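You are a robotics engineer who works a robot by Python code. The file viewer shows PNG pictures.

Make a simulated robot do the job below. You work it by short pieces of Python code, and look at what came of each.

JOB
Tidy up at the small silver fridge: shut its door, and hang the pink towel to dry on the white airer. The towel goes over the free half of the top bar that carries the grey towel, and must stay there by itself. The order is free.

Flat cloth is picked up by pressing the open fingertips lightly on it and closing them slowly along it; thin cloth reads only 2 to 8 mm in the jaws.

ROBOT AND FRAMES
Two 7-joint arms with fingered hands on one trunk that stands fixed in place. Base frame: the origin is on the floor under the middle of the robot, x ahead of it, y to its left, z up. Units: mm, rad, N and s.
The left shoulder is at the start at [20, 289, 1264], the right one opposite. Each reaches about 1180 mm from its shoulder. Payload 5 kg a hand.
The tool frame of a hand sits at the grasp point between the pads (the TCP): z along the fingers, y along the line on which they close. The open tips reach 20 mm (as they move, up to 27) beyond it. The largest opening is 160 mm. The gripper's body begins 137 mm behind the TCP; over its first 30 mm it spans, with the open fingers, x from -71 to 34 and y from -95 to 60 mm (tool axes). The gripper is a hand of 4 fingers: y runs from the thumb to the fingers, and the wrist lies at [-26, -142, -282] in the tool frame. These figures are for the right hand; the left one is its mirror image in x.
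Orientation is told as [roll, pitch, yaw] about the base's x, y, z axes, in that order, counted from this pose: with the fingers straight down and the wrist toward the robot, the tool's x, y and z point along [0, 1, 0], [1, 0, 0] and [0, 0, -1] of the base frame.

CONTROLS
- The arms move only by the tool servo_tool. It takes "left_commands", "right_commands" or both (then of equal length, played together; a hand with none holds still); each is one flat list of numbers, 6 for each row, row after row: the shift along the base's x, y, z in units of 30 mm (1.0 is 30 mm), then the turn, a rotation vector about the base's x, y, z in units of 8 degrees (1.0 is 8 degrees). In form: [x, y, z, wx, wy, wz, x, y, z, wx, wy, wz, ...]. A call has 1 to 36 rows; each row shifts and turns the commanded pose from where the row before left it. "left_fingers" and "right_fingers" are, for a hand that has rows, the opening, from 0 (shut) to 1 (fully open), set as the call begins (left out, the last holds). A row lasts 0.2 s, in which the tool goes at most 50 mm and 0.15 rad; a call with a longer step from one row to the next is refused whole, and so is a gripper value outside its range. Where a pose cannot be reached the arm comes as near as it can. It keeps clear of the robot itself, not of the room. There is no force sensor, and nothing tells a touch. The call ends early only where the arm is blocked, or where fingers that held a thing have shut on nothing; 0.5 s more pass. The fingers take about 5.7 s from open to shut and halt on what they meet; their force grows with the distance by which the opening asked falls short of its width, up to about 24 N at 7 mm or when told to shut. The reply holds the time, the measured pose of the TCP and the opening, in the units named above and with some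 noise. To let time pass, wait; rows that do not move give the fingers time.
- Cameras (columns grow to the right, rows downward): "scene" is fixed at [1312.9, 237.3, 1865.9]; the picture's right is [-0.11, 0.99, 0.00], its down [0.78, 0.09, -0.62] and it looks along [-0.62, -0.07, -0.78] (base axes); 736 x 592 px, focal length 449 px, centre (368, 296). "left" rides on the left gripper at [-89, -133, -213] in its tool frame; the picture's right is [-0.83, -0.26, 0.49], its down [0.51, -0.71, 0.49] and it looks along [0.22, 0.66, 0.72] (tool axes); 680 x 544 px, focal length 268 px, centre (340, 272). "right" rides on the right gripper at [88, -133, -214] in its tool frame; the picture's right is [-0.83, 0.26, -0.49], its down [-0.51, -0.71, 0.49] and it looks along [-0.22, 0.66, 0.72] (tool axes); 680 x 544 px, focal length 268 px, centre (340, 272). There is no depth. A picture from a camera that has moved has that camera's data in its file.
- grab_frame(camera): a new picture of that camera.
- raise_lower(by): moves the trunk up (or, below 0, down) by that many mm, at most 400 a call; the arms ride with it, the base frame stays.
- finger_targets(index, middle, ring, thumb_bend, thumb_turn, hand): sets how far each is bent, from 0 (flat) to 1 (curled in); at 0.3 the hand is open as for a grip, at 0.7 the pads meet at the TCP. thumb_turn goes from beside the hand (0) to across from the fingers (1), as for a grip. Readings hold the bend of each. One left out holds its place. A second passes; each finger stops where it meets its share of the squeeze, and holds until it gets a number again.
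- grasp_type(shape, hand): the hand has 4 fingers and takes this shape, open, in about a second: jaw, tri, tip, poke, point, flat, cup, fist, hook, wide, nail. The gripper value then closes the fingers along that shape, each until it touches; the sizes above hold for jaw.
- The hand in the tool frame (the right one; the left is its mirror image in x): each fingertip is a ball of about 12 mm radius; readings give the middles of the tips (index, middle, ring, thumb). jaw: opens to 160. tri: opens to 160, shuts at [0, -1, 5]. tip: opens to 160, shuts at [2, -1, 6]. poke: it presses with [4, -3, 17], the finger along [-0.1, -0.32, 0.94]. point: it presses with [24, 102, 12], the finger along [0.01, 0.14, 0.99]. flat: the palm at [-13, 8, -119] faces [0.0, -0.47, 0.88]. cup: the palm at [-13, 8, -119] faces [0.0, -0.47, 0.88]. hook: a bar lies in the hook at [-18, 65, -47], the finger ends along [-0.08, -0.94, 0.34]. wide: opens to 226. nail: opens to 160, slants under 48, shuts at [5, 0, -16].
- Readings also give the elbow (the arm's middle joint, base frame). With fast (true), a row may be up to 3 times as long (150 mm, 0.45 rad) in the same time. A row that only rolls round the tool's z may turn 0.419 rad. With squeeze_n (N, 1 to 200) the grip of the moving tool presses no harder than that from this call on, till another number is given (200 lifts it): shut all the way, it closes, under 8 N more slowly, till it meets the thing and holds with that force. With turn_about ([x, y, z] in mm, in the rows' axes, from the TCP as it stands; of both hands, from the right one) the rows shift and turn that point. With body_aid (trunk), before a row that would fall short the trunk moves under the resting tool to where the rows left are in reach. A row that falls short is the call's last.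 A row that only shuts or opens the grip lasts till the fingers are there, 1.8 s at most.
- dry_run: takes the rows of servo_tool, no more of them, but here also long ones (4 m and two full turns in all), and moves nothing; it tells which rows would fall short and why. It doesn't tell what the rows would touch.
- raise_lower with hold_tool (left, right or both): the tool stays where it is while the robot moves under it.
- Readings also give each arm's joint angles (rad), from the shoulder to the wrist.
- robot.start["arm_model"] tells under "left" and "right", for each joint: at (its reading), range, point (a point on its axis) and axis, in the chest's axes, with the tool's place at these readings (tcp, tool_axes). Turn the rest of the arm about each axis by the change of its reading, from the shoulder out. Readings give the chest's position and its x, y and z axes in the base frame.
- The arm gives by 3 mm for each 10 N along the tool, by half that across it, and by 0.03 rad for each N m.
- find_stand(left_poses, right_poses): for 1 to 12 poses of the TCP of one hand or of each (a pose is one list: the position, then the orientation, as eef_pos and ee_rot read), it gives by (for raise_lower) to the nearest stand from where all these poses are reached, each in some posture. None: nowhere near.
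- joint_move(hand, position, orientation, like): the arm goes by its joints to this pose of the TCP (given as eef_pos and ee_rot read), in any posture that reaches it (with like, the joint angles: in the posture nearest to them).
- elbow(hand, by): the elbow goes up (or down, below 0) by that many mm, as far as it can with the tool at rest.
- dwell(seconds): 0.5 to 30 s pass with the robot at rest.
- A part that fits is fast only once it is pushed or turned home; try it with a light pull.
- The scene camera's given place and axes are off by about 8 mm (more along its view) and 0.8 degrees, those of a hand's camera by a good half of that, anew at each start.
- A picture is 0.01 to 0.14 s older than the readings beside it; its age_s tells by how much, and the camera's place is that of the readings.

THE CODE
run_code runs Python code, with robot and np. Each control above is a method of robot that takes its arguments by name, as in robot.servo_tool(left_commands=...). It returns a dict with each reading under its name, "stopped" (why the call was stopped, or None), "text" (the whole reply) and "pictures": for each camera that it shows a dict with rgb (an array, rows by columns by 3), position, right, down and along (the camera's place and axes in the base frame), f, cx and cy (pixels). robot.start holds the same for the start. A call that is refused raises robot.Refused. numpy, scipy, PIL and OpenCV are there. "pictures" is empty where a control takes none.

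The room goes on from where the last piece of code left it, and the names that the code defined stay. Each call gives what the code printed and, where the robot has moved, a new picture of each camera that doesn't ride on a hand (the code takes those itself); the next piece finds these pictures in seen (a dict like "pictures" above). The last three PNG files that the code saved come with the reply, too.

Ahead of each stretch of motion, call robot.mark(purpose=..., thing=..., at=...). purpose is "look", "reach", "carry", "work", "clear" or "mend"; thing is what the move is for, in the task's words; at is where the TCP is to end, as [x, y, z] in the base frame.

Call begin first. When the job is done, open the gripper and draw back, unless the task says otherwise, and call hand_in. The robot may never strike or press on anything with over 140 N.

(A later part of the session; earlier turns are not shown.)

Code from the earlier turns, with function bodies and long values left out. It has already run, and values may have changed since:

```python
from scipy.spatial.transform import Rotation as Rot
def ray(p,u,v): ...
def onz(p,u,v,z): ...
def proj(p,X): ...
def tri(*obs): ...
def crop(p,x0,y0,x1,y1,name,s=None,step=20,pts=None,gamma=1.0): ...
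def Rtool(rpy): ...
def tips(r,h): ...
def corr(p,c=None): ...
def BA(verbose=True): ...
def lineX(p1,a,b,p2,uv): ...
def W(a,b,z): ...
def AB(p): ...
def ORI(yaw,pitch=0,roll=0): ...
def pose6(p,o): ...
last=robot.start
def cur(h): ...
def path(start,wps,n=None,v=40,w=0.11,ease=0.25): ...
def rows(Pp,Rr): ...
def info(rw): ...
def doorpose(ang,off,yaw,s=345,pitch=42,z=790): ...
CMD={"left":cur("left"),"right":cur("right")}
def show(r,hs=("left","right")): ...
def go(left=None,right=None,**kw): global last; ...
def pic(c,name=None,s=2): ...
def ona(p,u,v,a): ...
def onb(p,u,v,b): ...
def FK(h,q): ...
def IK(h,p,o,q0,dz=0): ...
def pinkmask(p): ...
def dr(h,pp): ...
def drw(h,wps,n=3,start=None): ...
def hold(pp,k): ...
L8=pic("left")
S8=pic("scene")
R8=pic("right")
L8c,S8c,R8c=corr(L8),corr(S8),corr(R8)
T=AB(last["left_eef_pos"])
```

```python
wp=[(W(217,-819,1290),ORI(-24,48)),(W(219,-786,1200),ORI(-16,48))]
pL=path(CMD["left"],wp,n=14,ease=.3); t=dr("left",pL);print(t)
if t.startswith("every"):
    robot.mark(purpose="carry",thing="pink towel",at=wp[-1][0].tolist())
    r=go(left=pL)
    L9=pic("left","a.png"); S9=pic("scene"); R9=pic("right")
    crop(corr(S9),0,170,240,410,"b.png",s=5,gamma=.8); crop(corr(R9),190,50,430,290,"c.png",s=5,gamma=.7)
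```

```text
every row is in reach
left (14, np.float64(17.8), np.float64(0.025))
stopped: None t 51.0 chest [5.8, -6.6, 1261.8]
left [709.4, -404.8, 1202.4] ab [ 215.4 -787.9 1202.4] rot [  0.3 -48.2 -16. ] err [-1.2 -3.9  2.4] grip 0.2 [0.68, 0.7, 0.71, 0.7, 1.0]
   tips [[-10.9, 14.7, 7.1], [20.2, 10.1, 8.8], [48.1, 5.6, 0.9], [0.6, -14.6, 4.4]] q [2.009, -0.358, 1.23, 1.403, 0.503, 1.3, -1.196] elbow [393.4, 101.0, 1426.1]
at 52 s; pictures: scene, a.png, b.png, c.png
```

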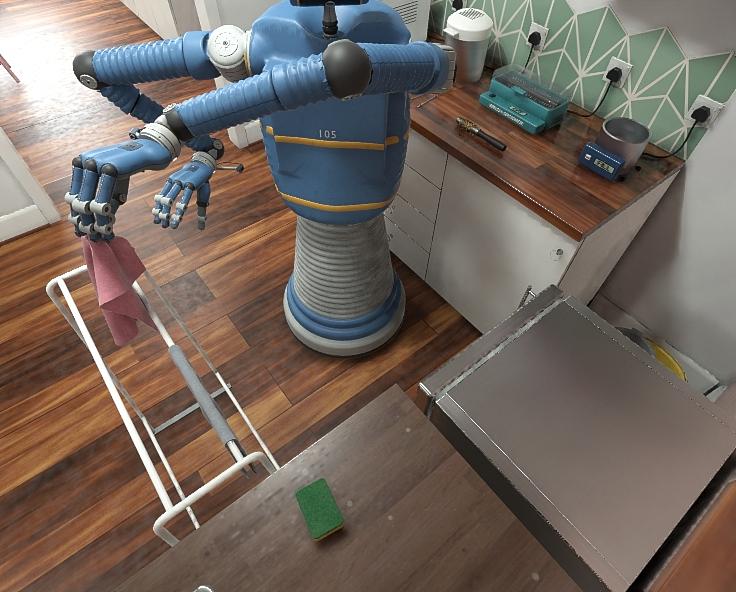

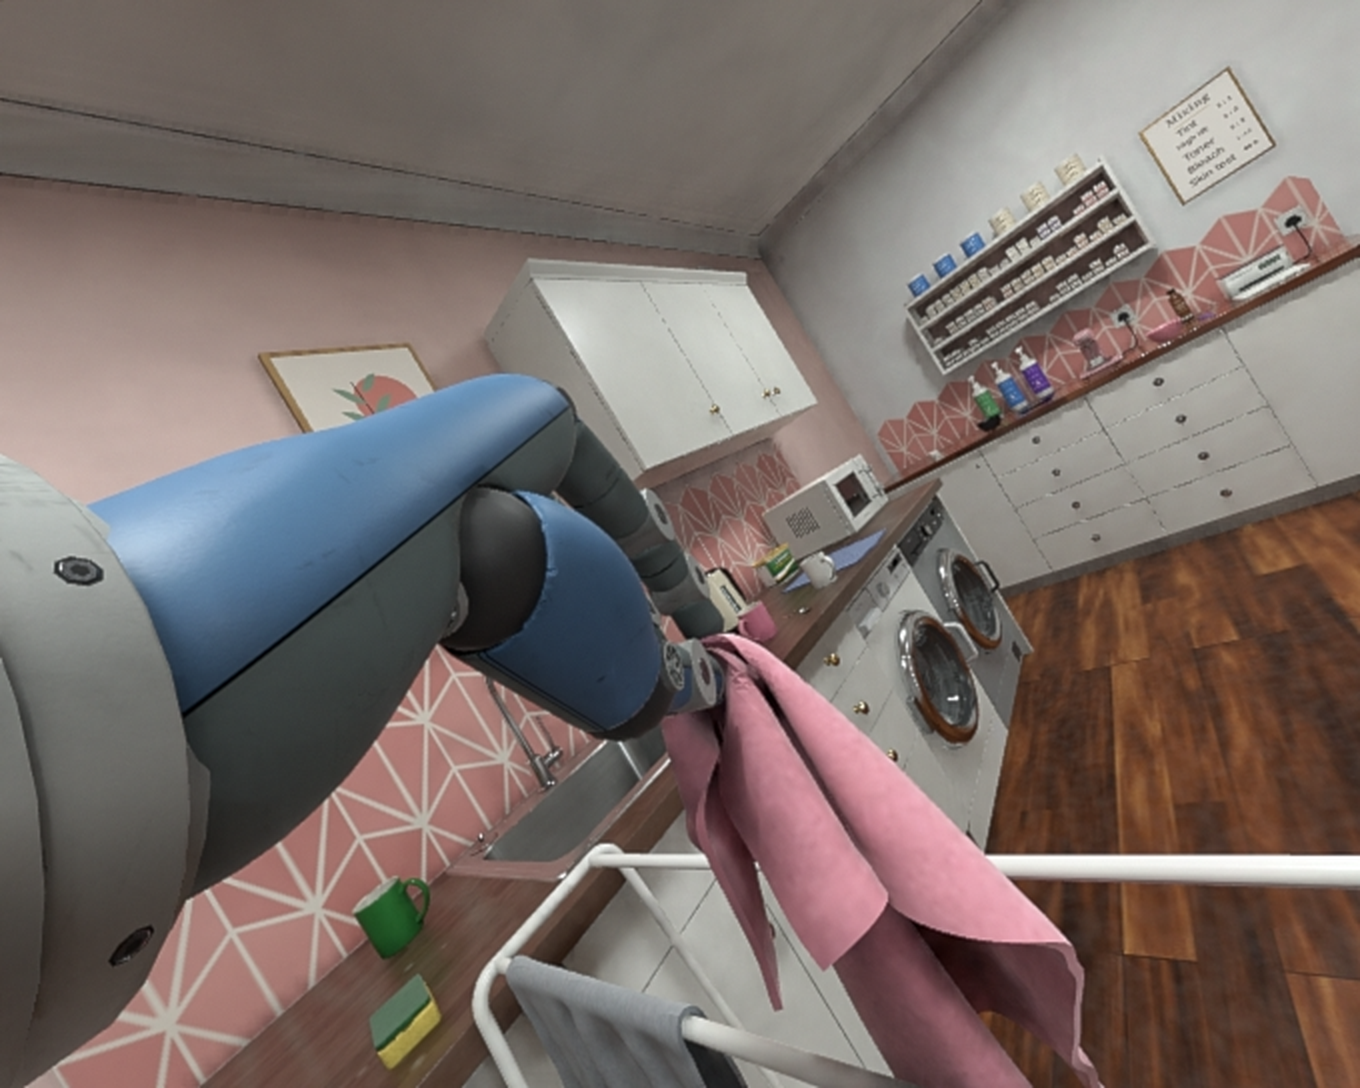

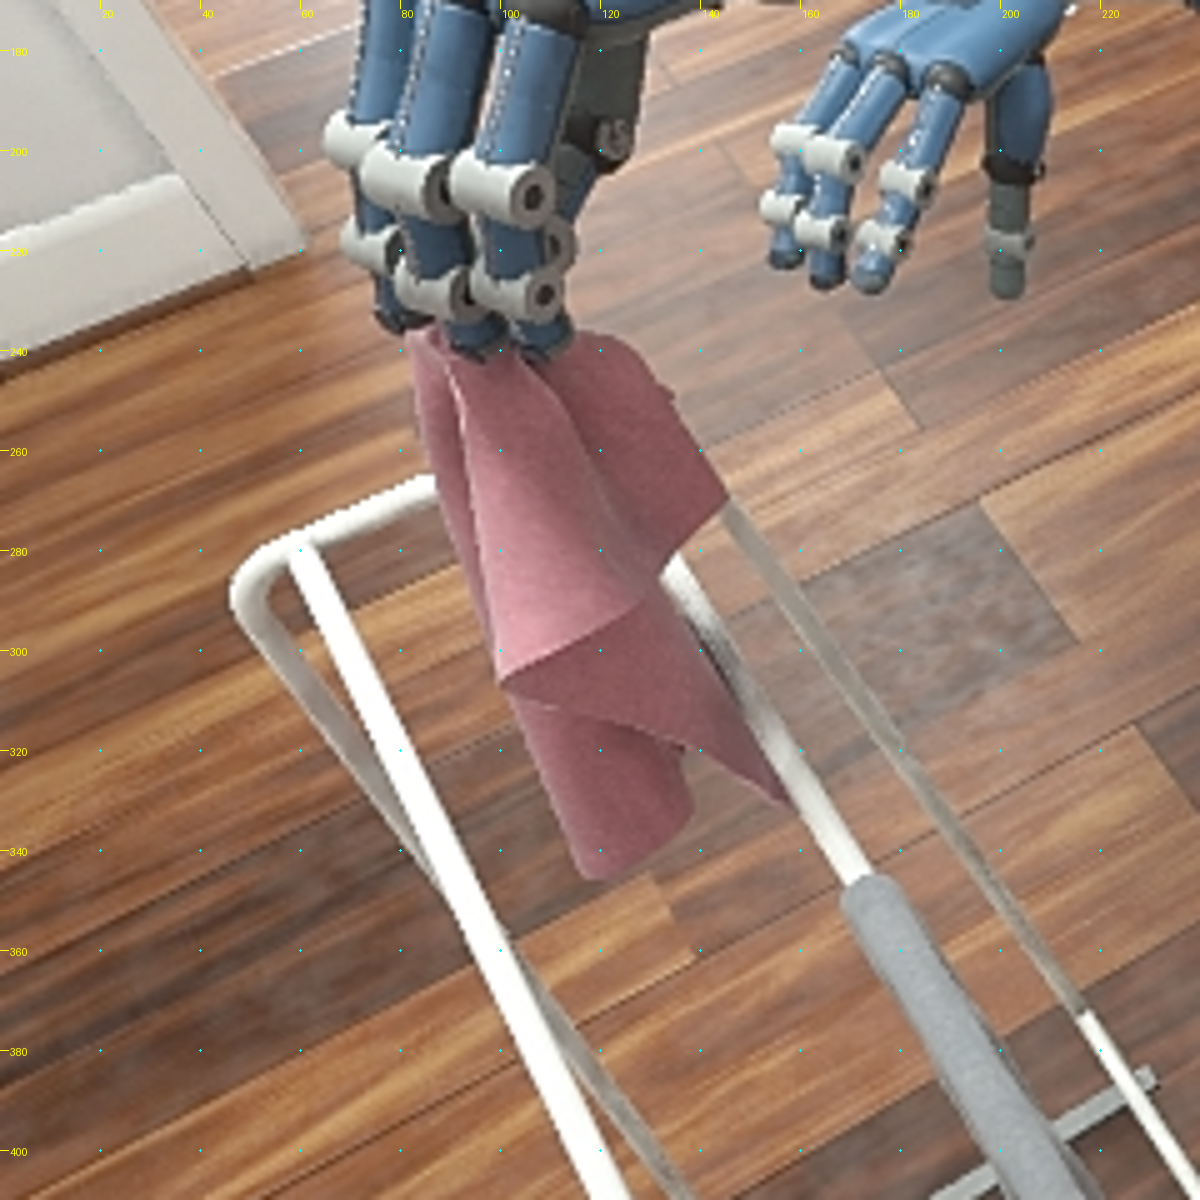

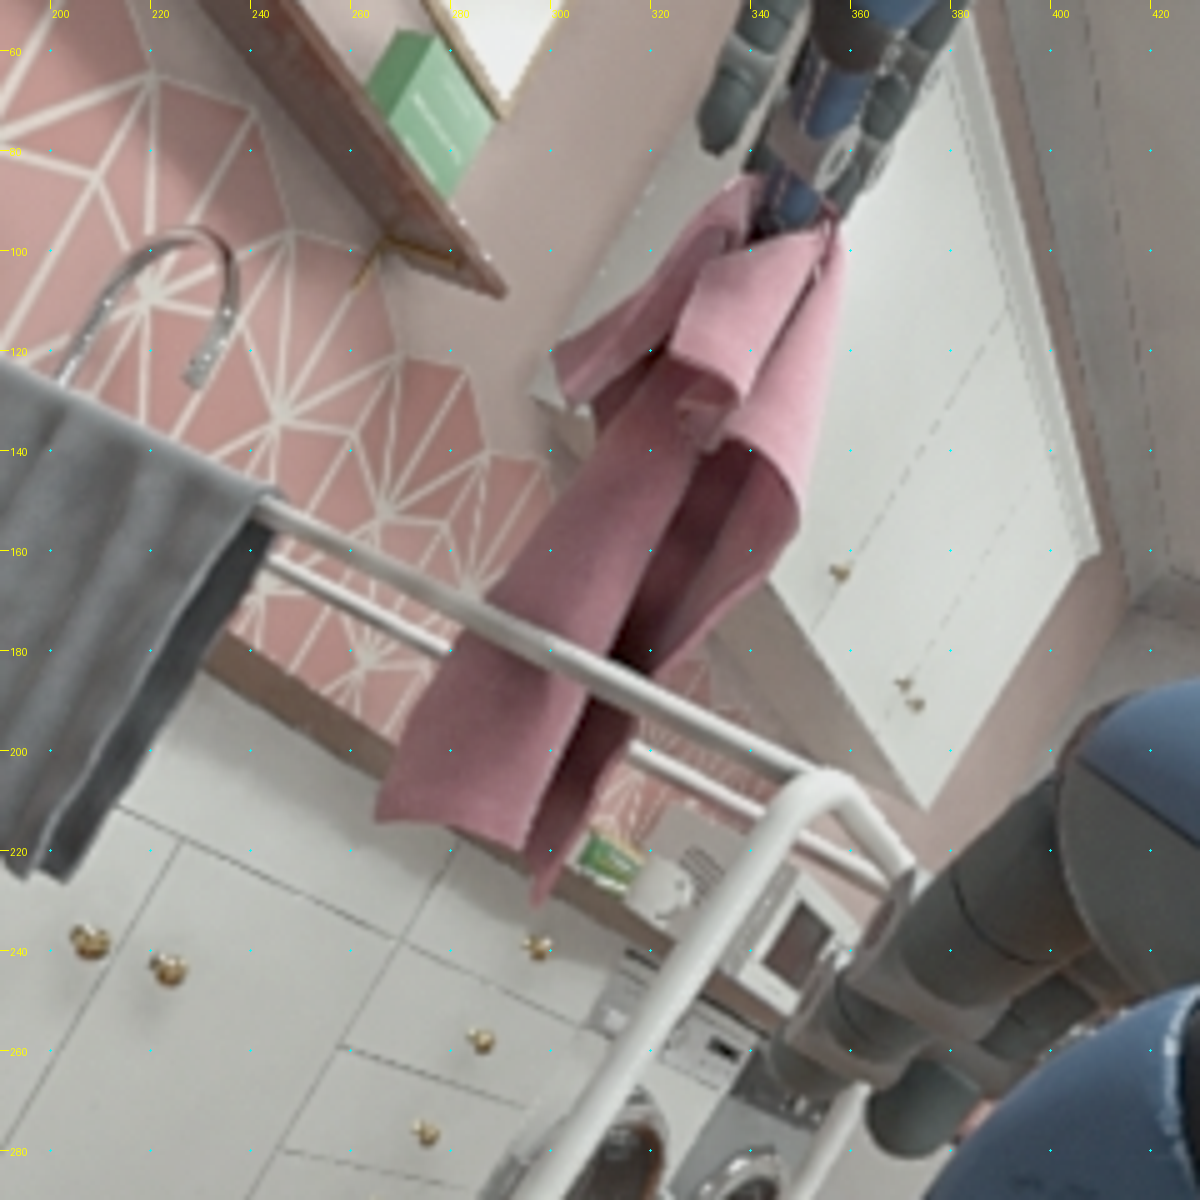

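```python
wp=[(W(216,-738,1128),ORI(-12,48)),(W(213,-684,1090),ORI(-13,47)),(W(210,-636,1028),ORI(-16,44)),(W(210,-622,960),ORI(-20,41))]
pL=path(CMD["left"],wp,n=20,ease=.25); t=dr("left",pL);print(t)
if t.startswith("every"):
    robot.mark(purpose="carry",thing="pink towel",at=wp[-1][0].tolist())
    r=go(left=pL)
    L10=pic("left","a.png"); S10=pic("scene"); R10=pic("right")
    crop(corr(S10),40,190,280,430,"b.png",s=5,gamma=.8); crop(corr(R10),160,70,400,310,"c.png",s=5,gamma=.7)
```

```text
every row is in reach
left (20, np.float64(20.9), np.float64(0.023))
stopped: None t 57.5 chest [5.5, -7.4, 1262.6]
left [587.3, -291.5, 960.1] ab [ 209.2 -621.4  960.1] rot [  0.1 -40.9 -19.8] err [-1.  -0.2  0.1] grip 0.2 [0.68, 0.7, 0.71, 0.7, 1.0]
   tips [[-10.9, 14.7, 7.1], [20.4, 9.7, 9.5], [48.1, 5.6, 0.9], [0.6, -14.6, 4.4]] q [1.766, -0.258, 1.009, 1.861, 0.271, 1.56, -0.918] elbow [439.2, 145.5, 1328.5]
at 58 s; pictures: scene, a.png, b.png, c.png
```

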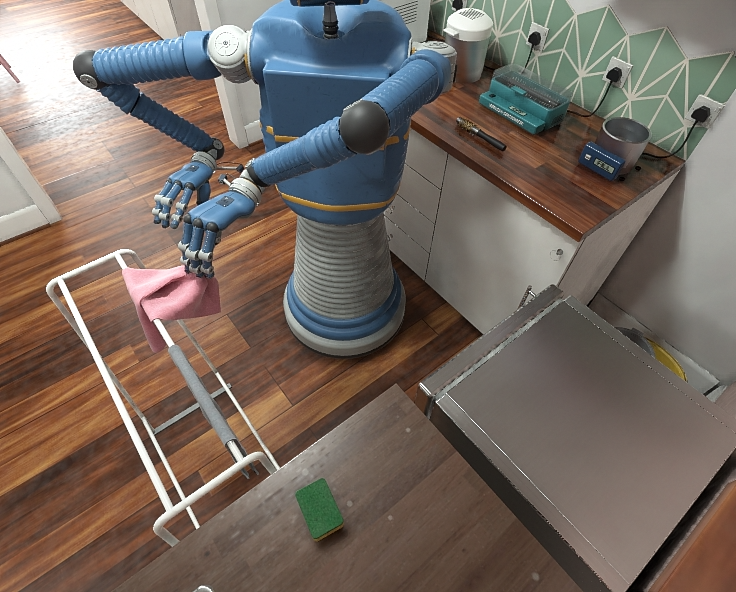

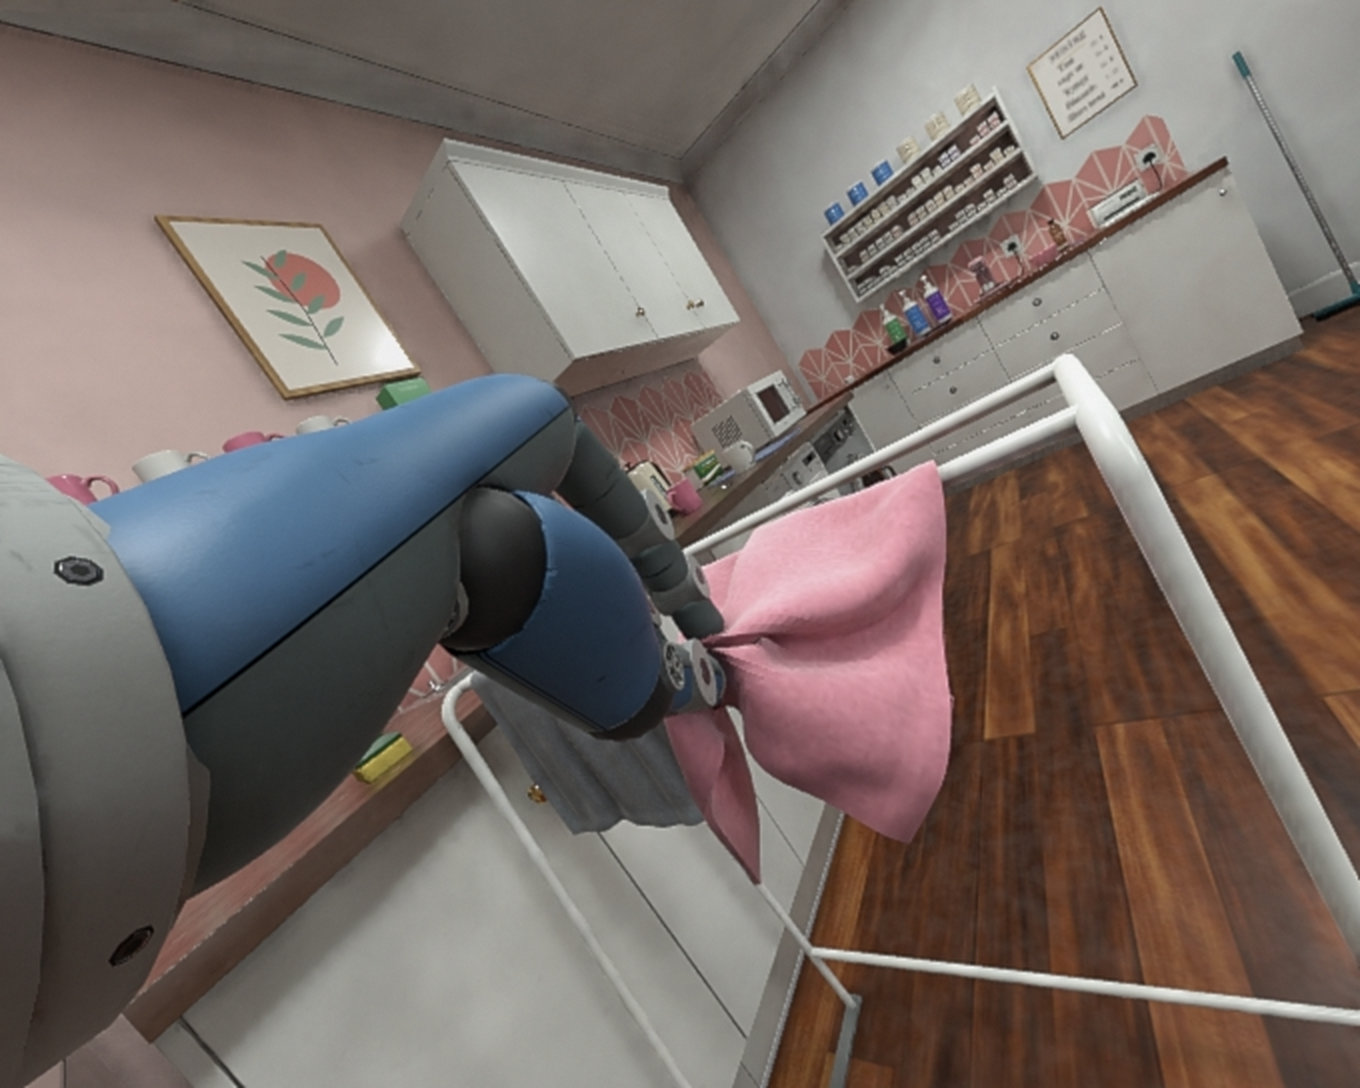

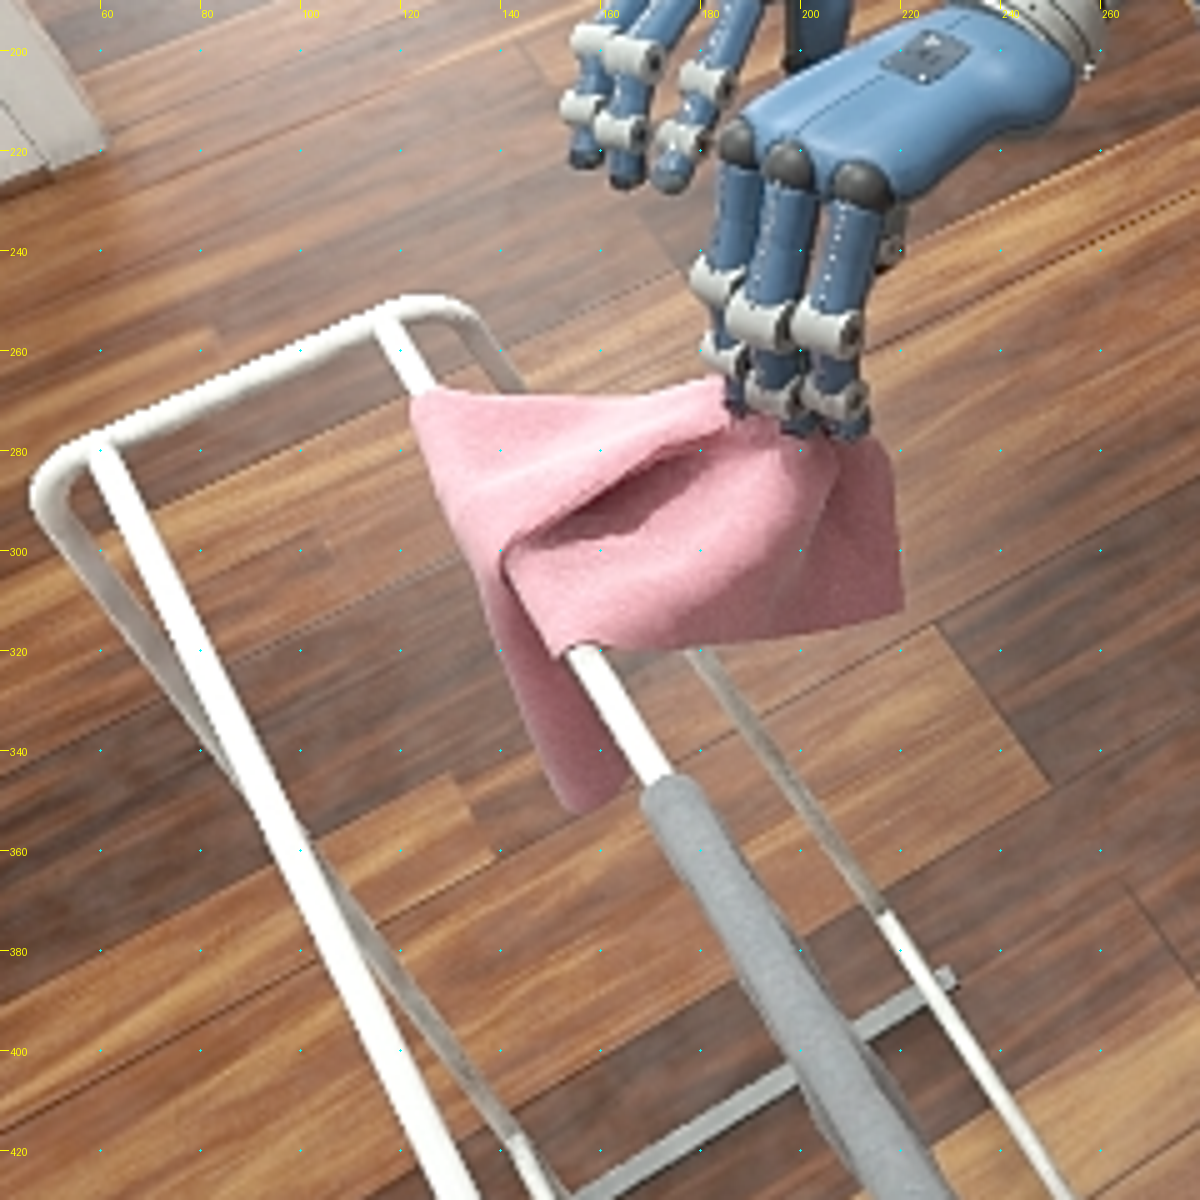

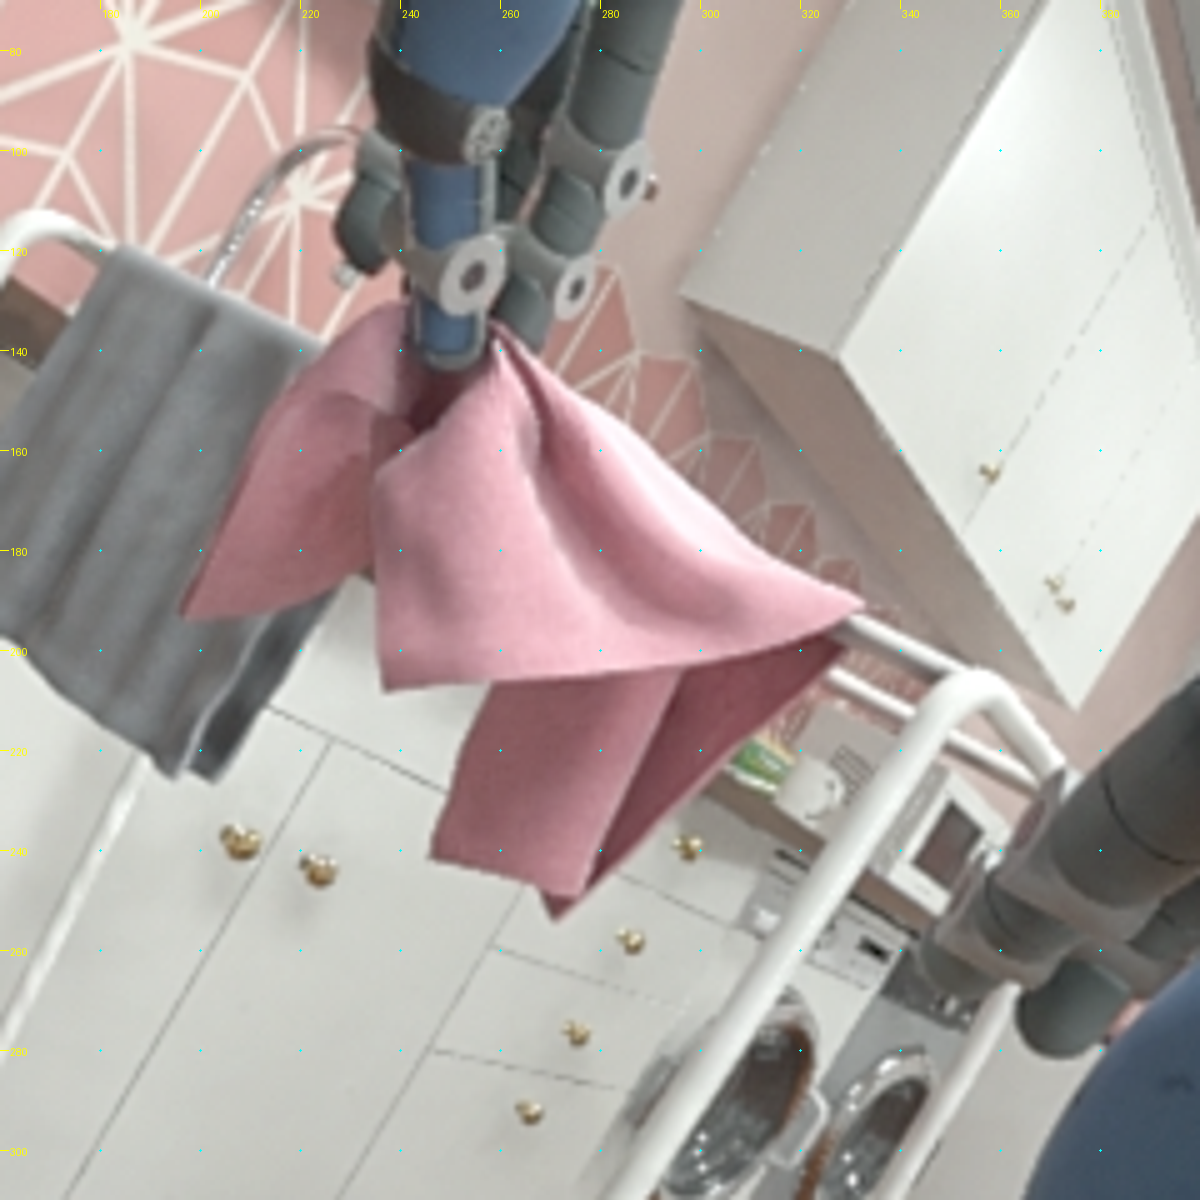

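```python
L10c,S10c,R10c=corr(L10),corr(S10),corr(R10)
eM=AB(onz(S10c,124,268,965));eP=AB(onz(S10c,156,319,965));print("edges on bar",eM,eP)
Cc=AB(tri((S10c,221,311.5),(R10c,196,193.5),(L10c,378,441.5))[0]);Dc=AB(tri((R10c,236.5,208),(L10c,454,421.5))[0])
Bc=onb(R10c,246,241.5,-780);Ac=onb(R10c,271,254,-795)
print("C",Cc,np.linalg.norm(Cc-eP),"D",Dc,np.linalg.norm(Dc-eM));print("B",Bc,np.linalg.norm(Bc-eP),"A",Ac,np.linalg.norm(Ac-eM),"fold",onb(R10c,276,249,-778))
for pit in (35,28,22):
  for yaw in (-22,-27):
    wp=[(W(210,-640,903),ORI((yaw-20)/2,(41+pit)/2)),(W(210,-672,865),ORI(yaw,pit)),(W(225,-600,885),ORI(yaw,pit)),(W(400,-400,1030),ORI(yaw,pit))]
    print(pit,yaw,dr("left",path(CMD["left"],wp,n=30)))
```

```text
edges on bar [  97.644 -774.382  965.   ] [ 307.01  -772.386  965.   ]
C [ 258.836 -618.166  808.177] 225.1621494838817 D [ 162.654 -633.946  823.26 ] 209.85442298682898
B [ 242.505 -780.     757.167] 217.74636553175688 A [ 170.121 -795.     765.384] 213.36464672371935 fold [ 151.712 -778.     784.293]
35 -22 every row is in reach
35 -27 every row is in reach
28 -22 every row is in reach
28 -27 every row is in reach
22 -22 every row is in reach
22 -27 every row is in reach
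at 58 s; pictures: scene
```

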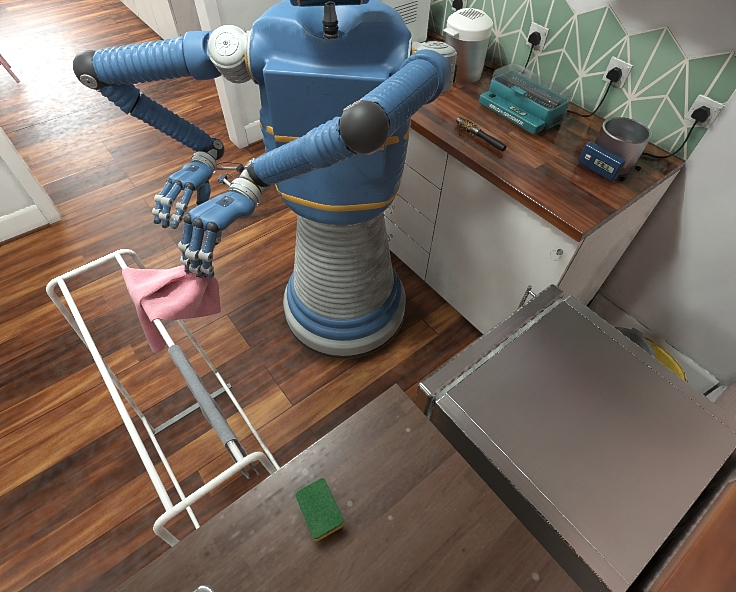

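```python
wp=[(W(209,-634,917),ORI(-22,33)),(W(207,-658,880),ORI(-24,24))]
pL=path(CMD["left"],wp,n=8,ease=.3); t=dr("left",pL);print(t)
if t.startswith("every"):
    robot.mark(purpose="carry",thing="pink towel",at=wp[-1][0].tolist())
    r=go(left=pL)
    if not r["stopped"]:
        e=(W(210,-640,884),ORI(-24,22))
        robot.mark(purpose="clear",thing="pink towel",at=e[0].tolist())
        p2=path(CMD["left"],[e],n=6,ease=.4)
        p2=(np.vstack([p2[0][:1]]*5+[p2[0]]),Rot.concatenate([p2[1][0]]*5+[p2[1]]))
        r=go(left=p2,left_fingers=0.42)
    L11=pic("left","a.png"); S11=pic("scene"); R11=pic("right")
    crop(corr(S11),40,190,280,430,"b.png",s=5,gamma=.8); crop(corr(R11),160,70,400,310,"c.png",s=5,gamma=.7)
```

```text
every row is in reach
left (8, np.float64(16.8), np.float64(0.054))
stopped: None t 59.7 chest [4.7, -6.4, 1263.0]
left [608.3, -319.6, 881.3] ab [ 204.1 -656.1  881.3] rot [  0.4 -23.8 -24. ] err [-3.3 -0.7  1.3] grip 0.2 [0.69, 0.7, 0.71, 0.7, 1.0]
   tips [[-11.1, 14.2, 6.4], [19.6, 9.0, 7.6], [48.1, 5.6, 0.9], [-0.1, -15.8, 4.7]] q [1.719, -0.244, 1.028, 1.658, 0.473, 1.18, -1.103] elbow [445.2, 152.2, 1311.6]
left (11, np.float64(5.1), np.float64(0.01))
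stopped: None t 63.4 chest [5.4, -6.2, 1262.5]
left [597.8, -304.9, 884.3] ab [ 207.1 -638.3  884.3] rot [ -0.2 -22.  -24. ] err [-3.2 -0.8  0.3] grip 66.4 [0.53, 0.53, 0.53, 0.54, 1.0]
   tips [[-9.2, 45.7, 7.8], [19.5, 46.3, 6.3], [48.0, 46.1, -0.2], [0.0, -47.8, 5.0]] q [1.737, -0.209, 1.044, 1.709, 0.503, 1.176, -1.112] elbow [451.0, 167.4, 1318.0]
at 64 s; pictures: scene, a.png, b.png, c.png
```

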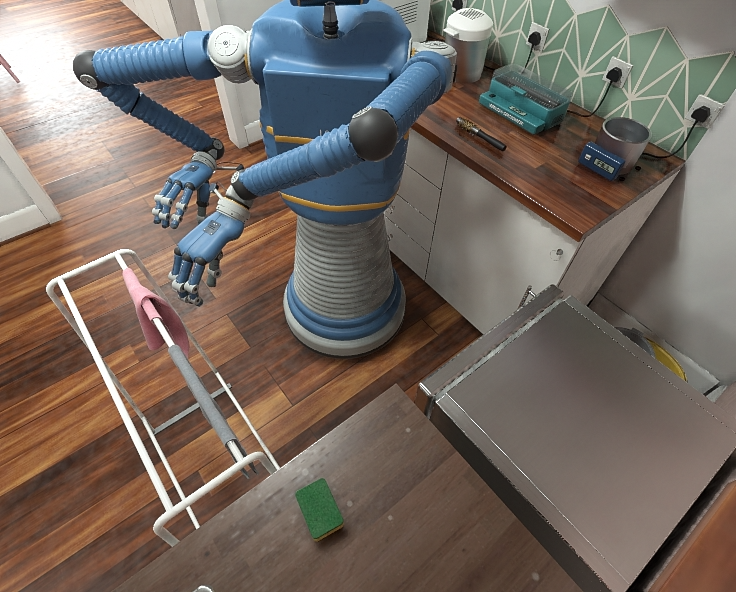

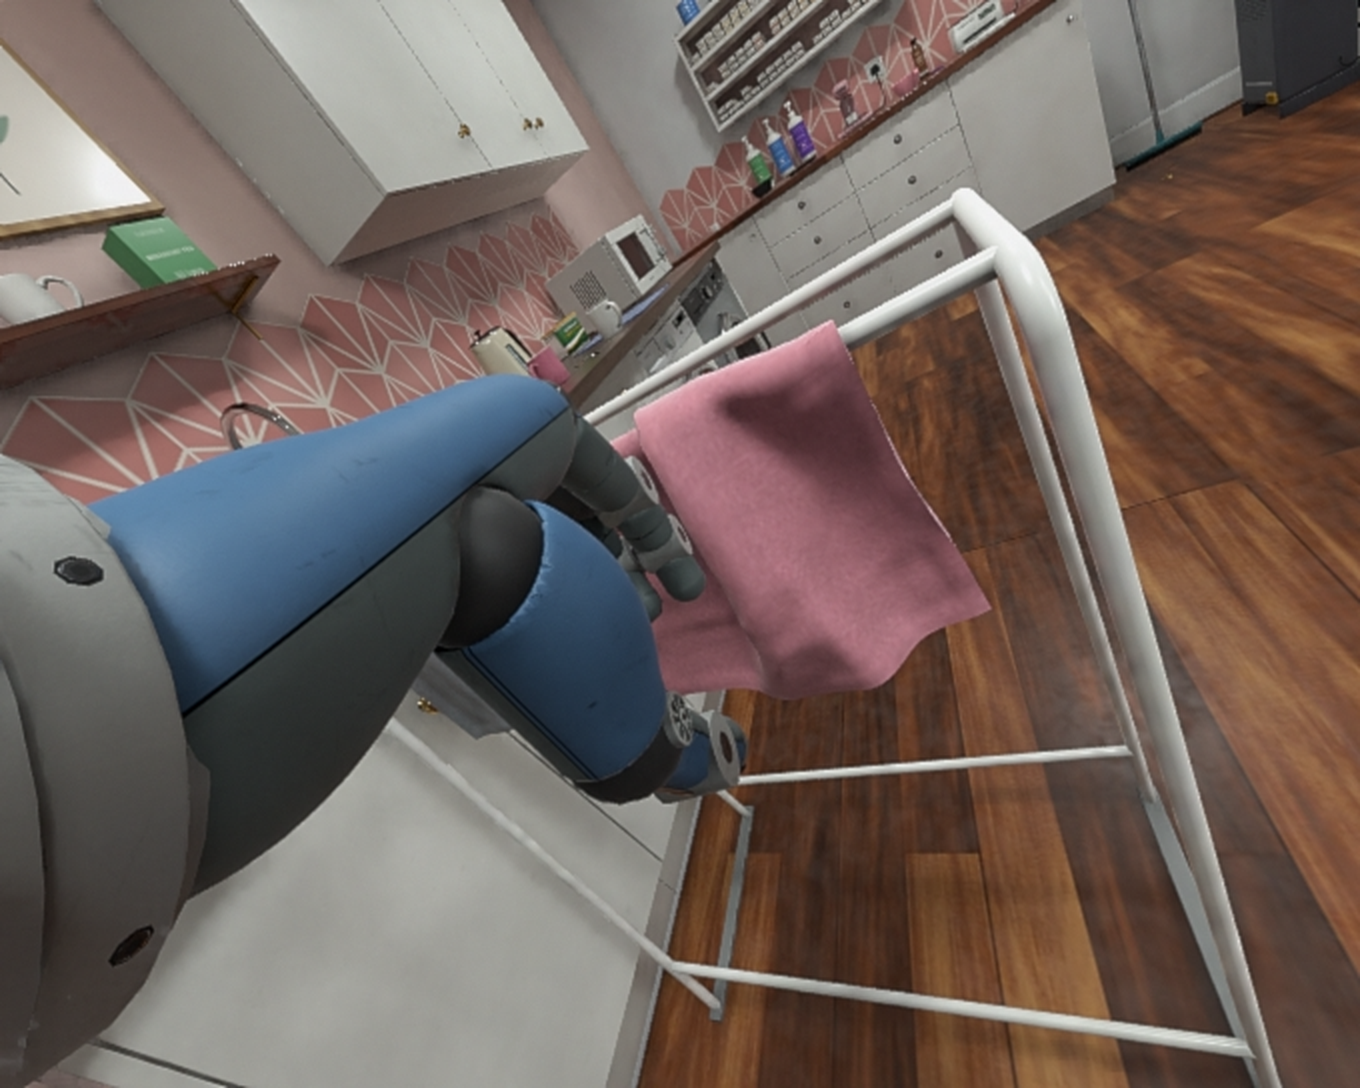

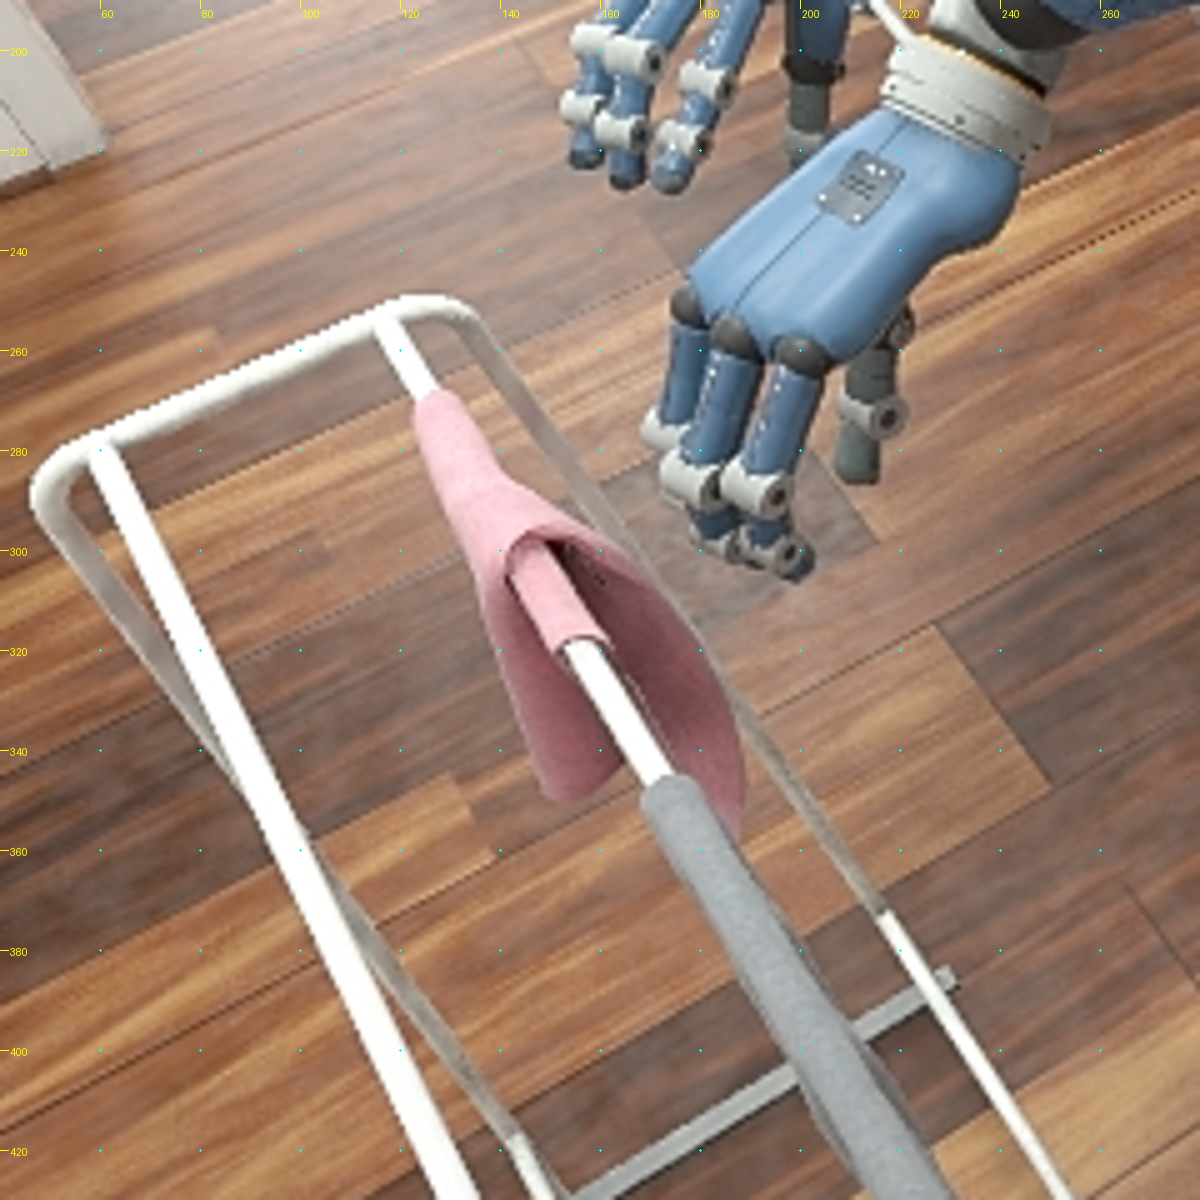

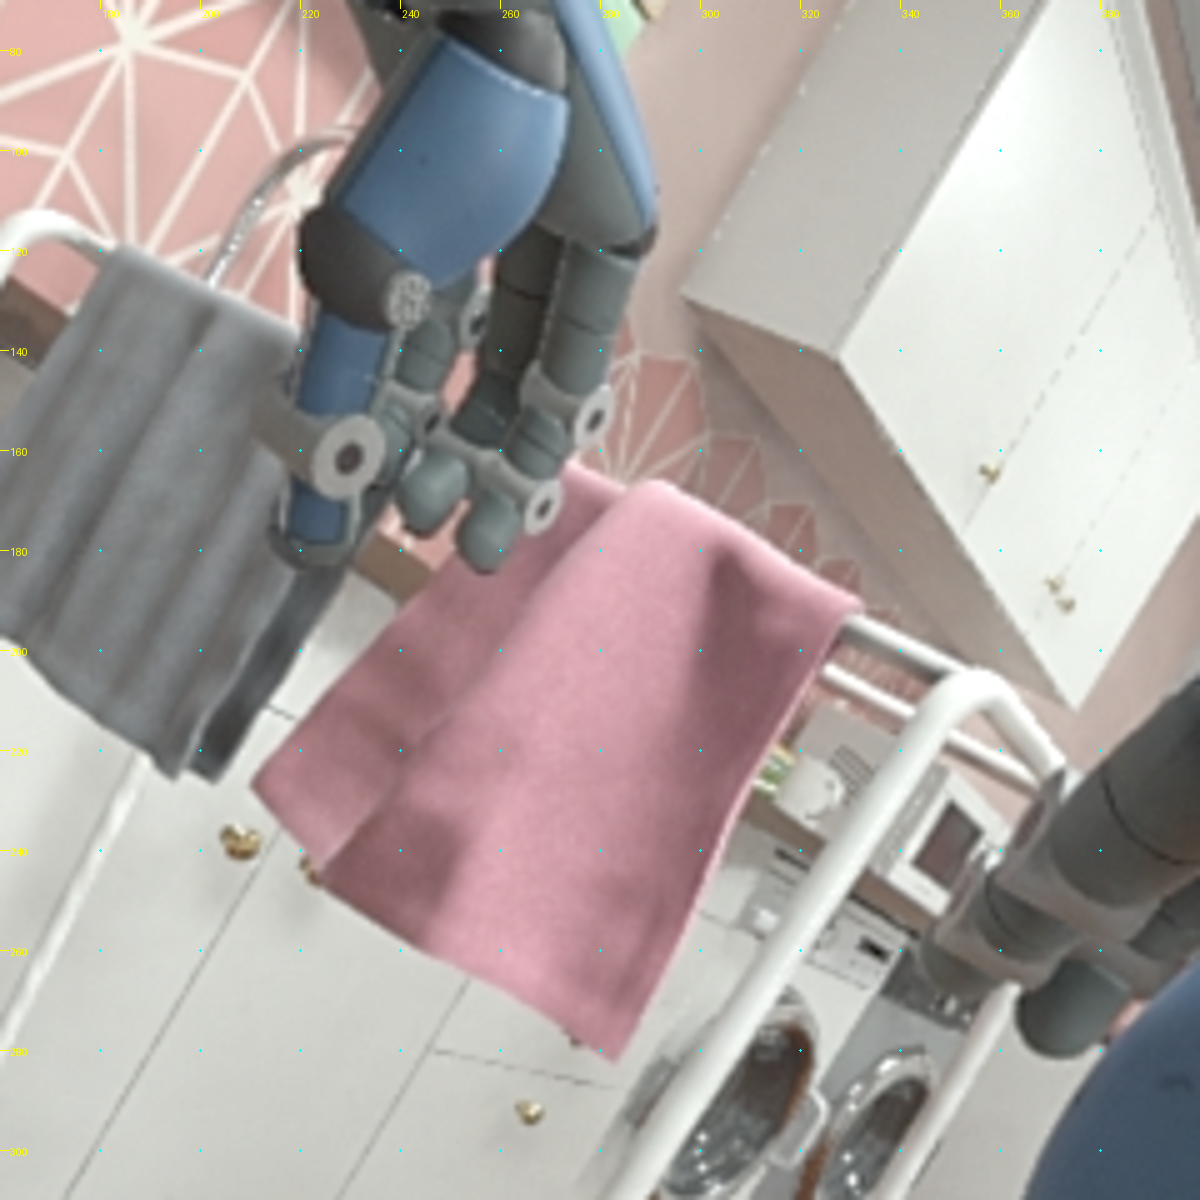

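```python
wp=[(W(250,-560,905),ORI(-22,22)),(W(480,-270,1050),ORI(-12,18))]
pL=path(CMD["left"],wp,n=17,ease=.3); t=dr("left",pL);print(t)
if t.startswith("every"):
    robot.mark(purpose="clear",thing="pink towel",at=wp[-1][0].tolist())
    r=go(left=pL,left_fingers=1.0)
    L12=pic("left","a.png"); S12=pic("scene","b.png"); R12=pic("right")
    crop(corr(R12),160,70,400,310,"c.png",s=5,gamma=.7)
```

```text
left hand would fall short: row 13, 14, 15, 16 (row 13: joint 4 at its end (1 is at the shoulder); short by 35.0 mm and 0.017 rad; the last pose is in reach with the trunk moved by -150.0 mm; with body_aid the robot looks for a place from which the rows are in reach)
at 64 s; pictures: scene
```

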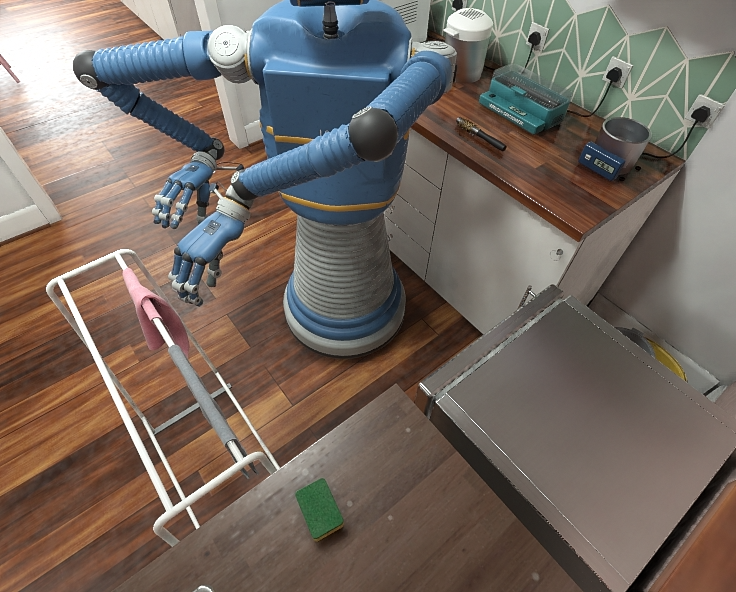

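```python
wp=[(W(245,-565,902),ORI(-23,21)),(W(420,-400,1020),ORI(-18,14))]
pL=path(CMD["left"],wp,n=15,ease=.3); t=dr("left",pL);print(t)
if t.startswith("every"):
    robot.mark(purpose="clear",thing="pink towel",at=wp[-1][0].tolist())
    r=go(left=pL,left_fingers=1.0)
    L12=pic("left","a.png"); S12=pic("scene","b.png"); R12=pic("right")
    crop(corr(R12),160,70,400,310,"c.png",s=5,gamma=.7)
```

```text
every row is in reach
left (15, np.float64(34.4), np.float64(0.022))
stopped: None t 67.5 chest [4.8, -3.8, 1262.7]
left [577.0, 14.9, 1022.8] ab [ 418.5 -397.5 1022.8] rot [  0.  -13.9 -17.9] err [-2.8  0.8  2.8] grip 156.0 [0.3, 0.3, 0.3, 0.19, 0.98]
   tips [[-11.8, 92.3, 5.1], [18.6, 92.6, 7.0], [49.4, 92.5, -0.6], [-0.2, -93.5, 3.0]] q [2.136, 0.473, 0.997, 2.321, 0.737, 1.07, -1.258] elbow [380.6, 466.4, 1467.5]
at 68 s; pictures: scene, a.png, b.png, c.png
```

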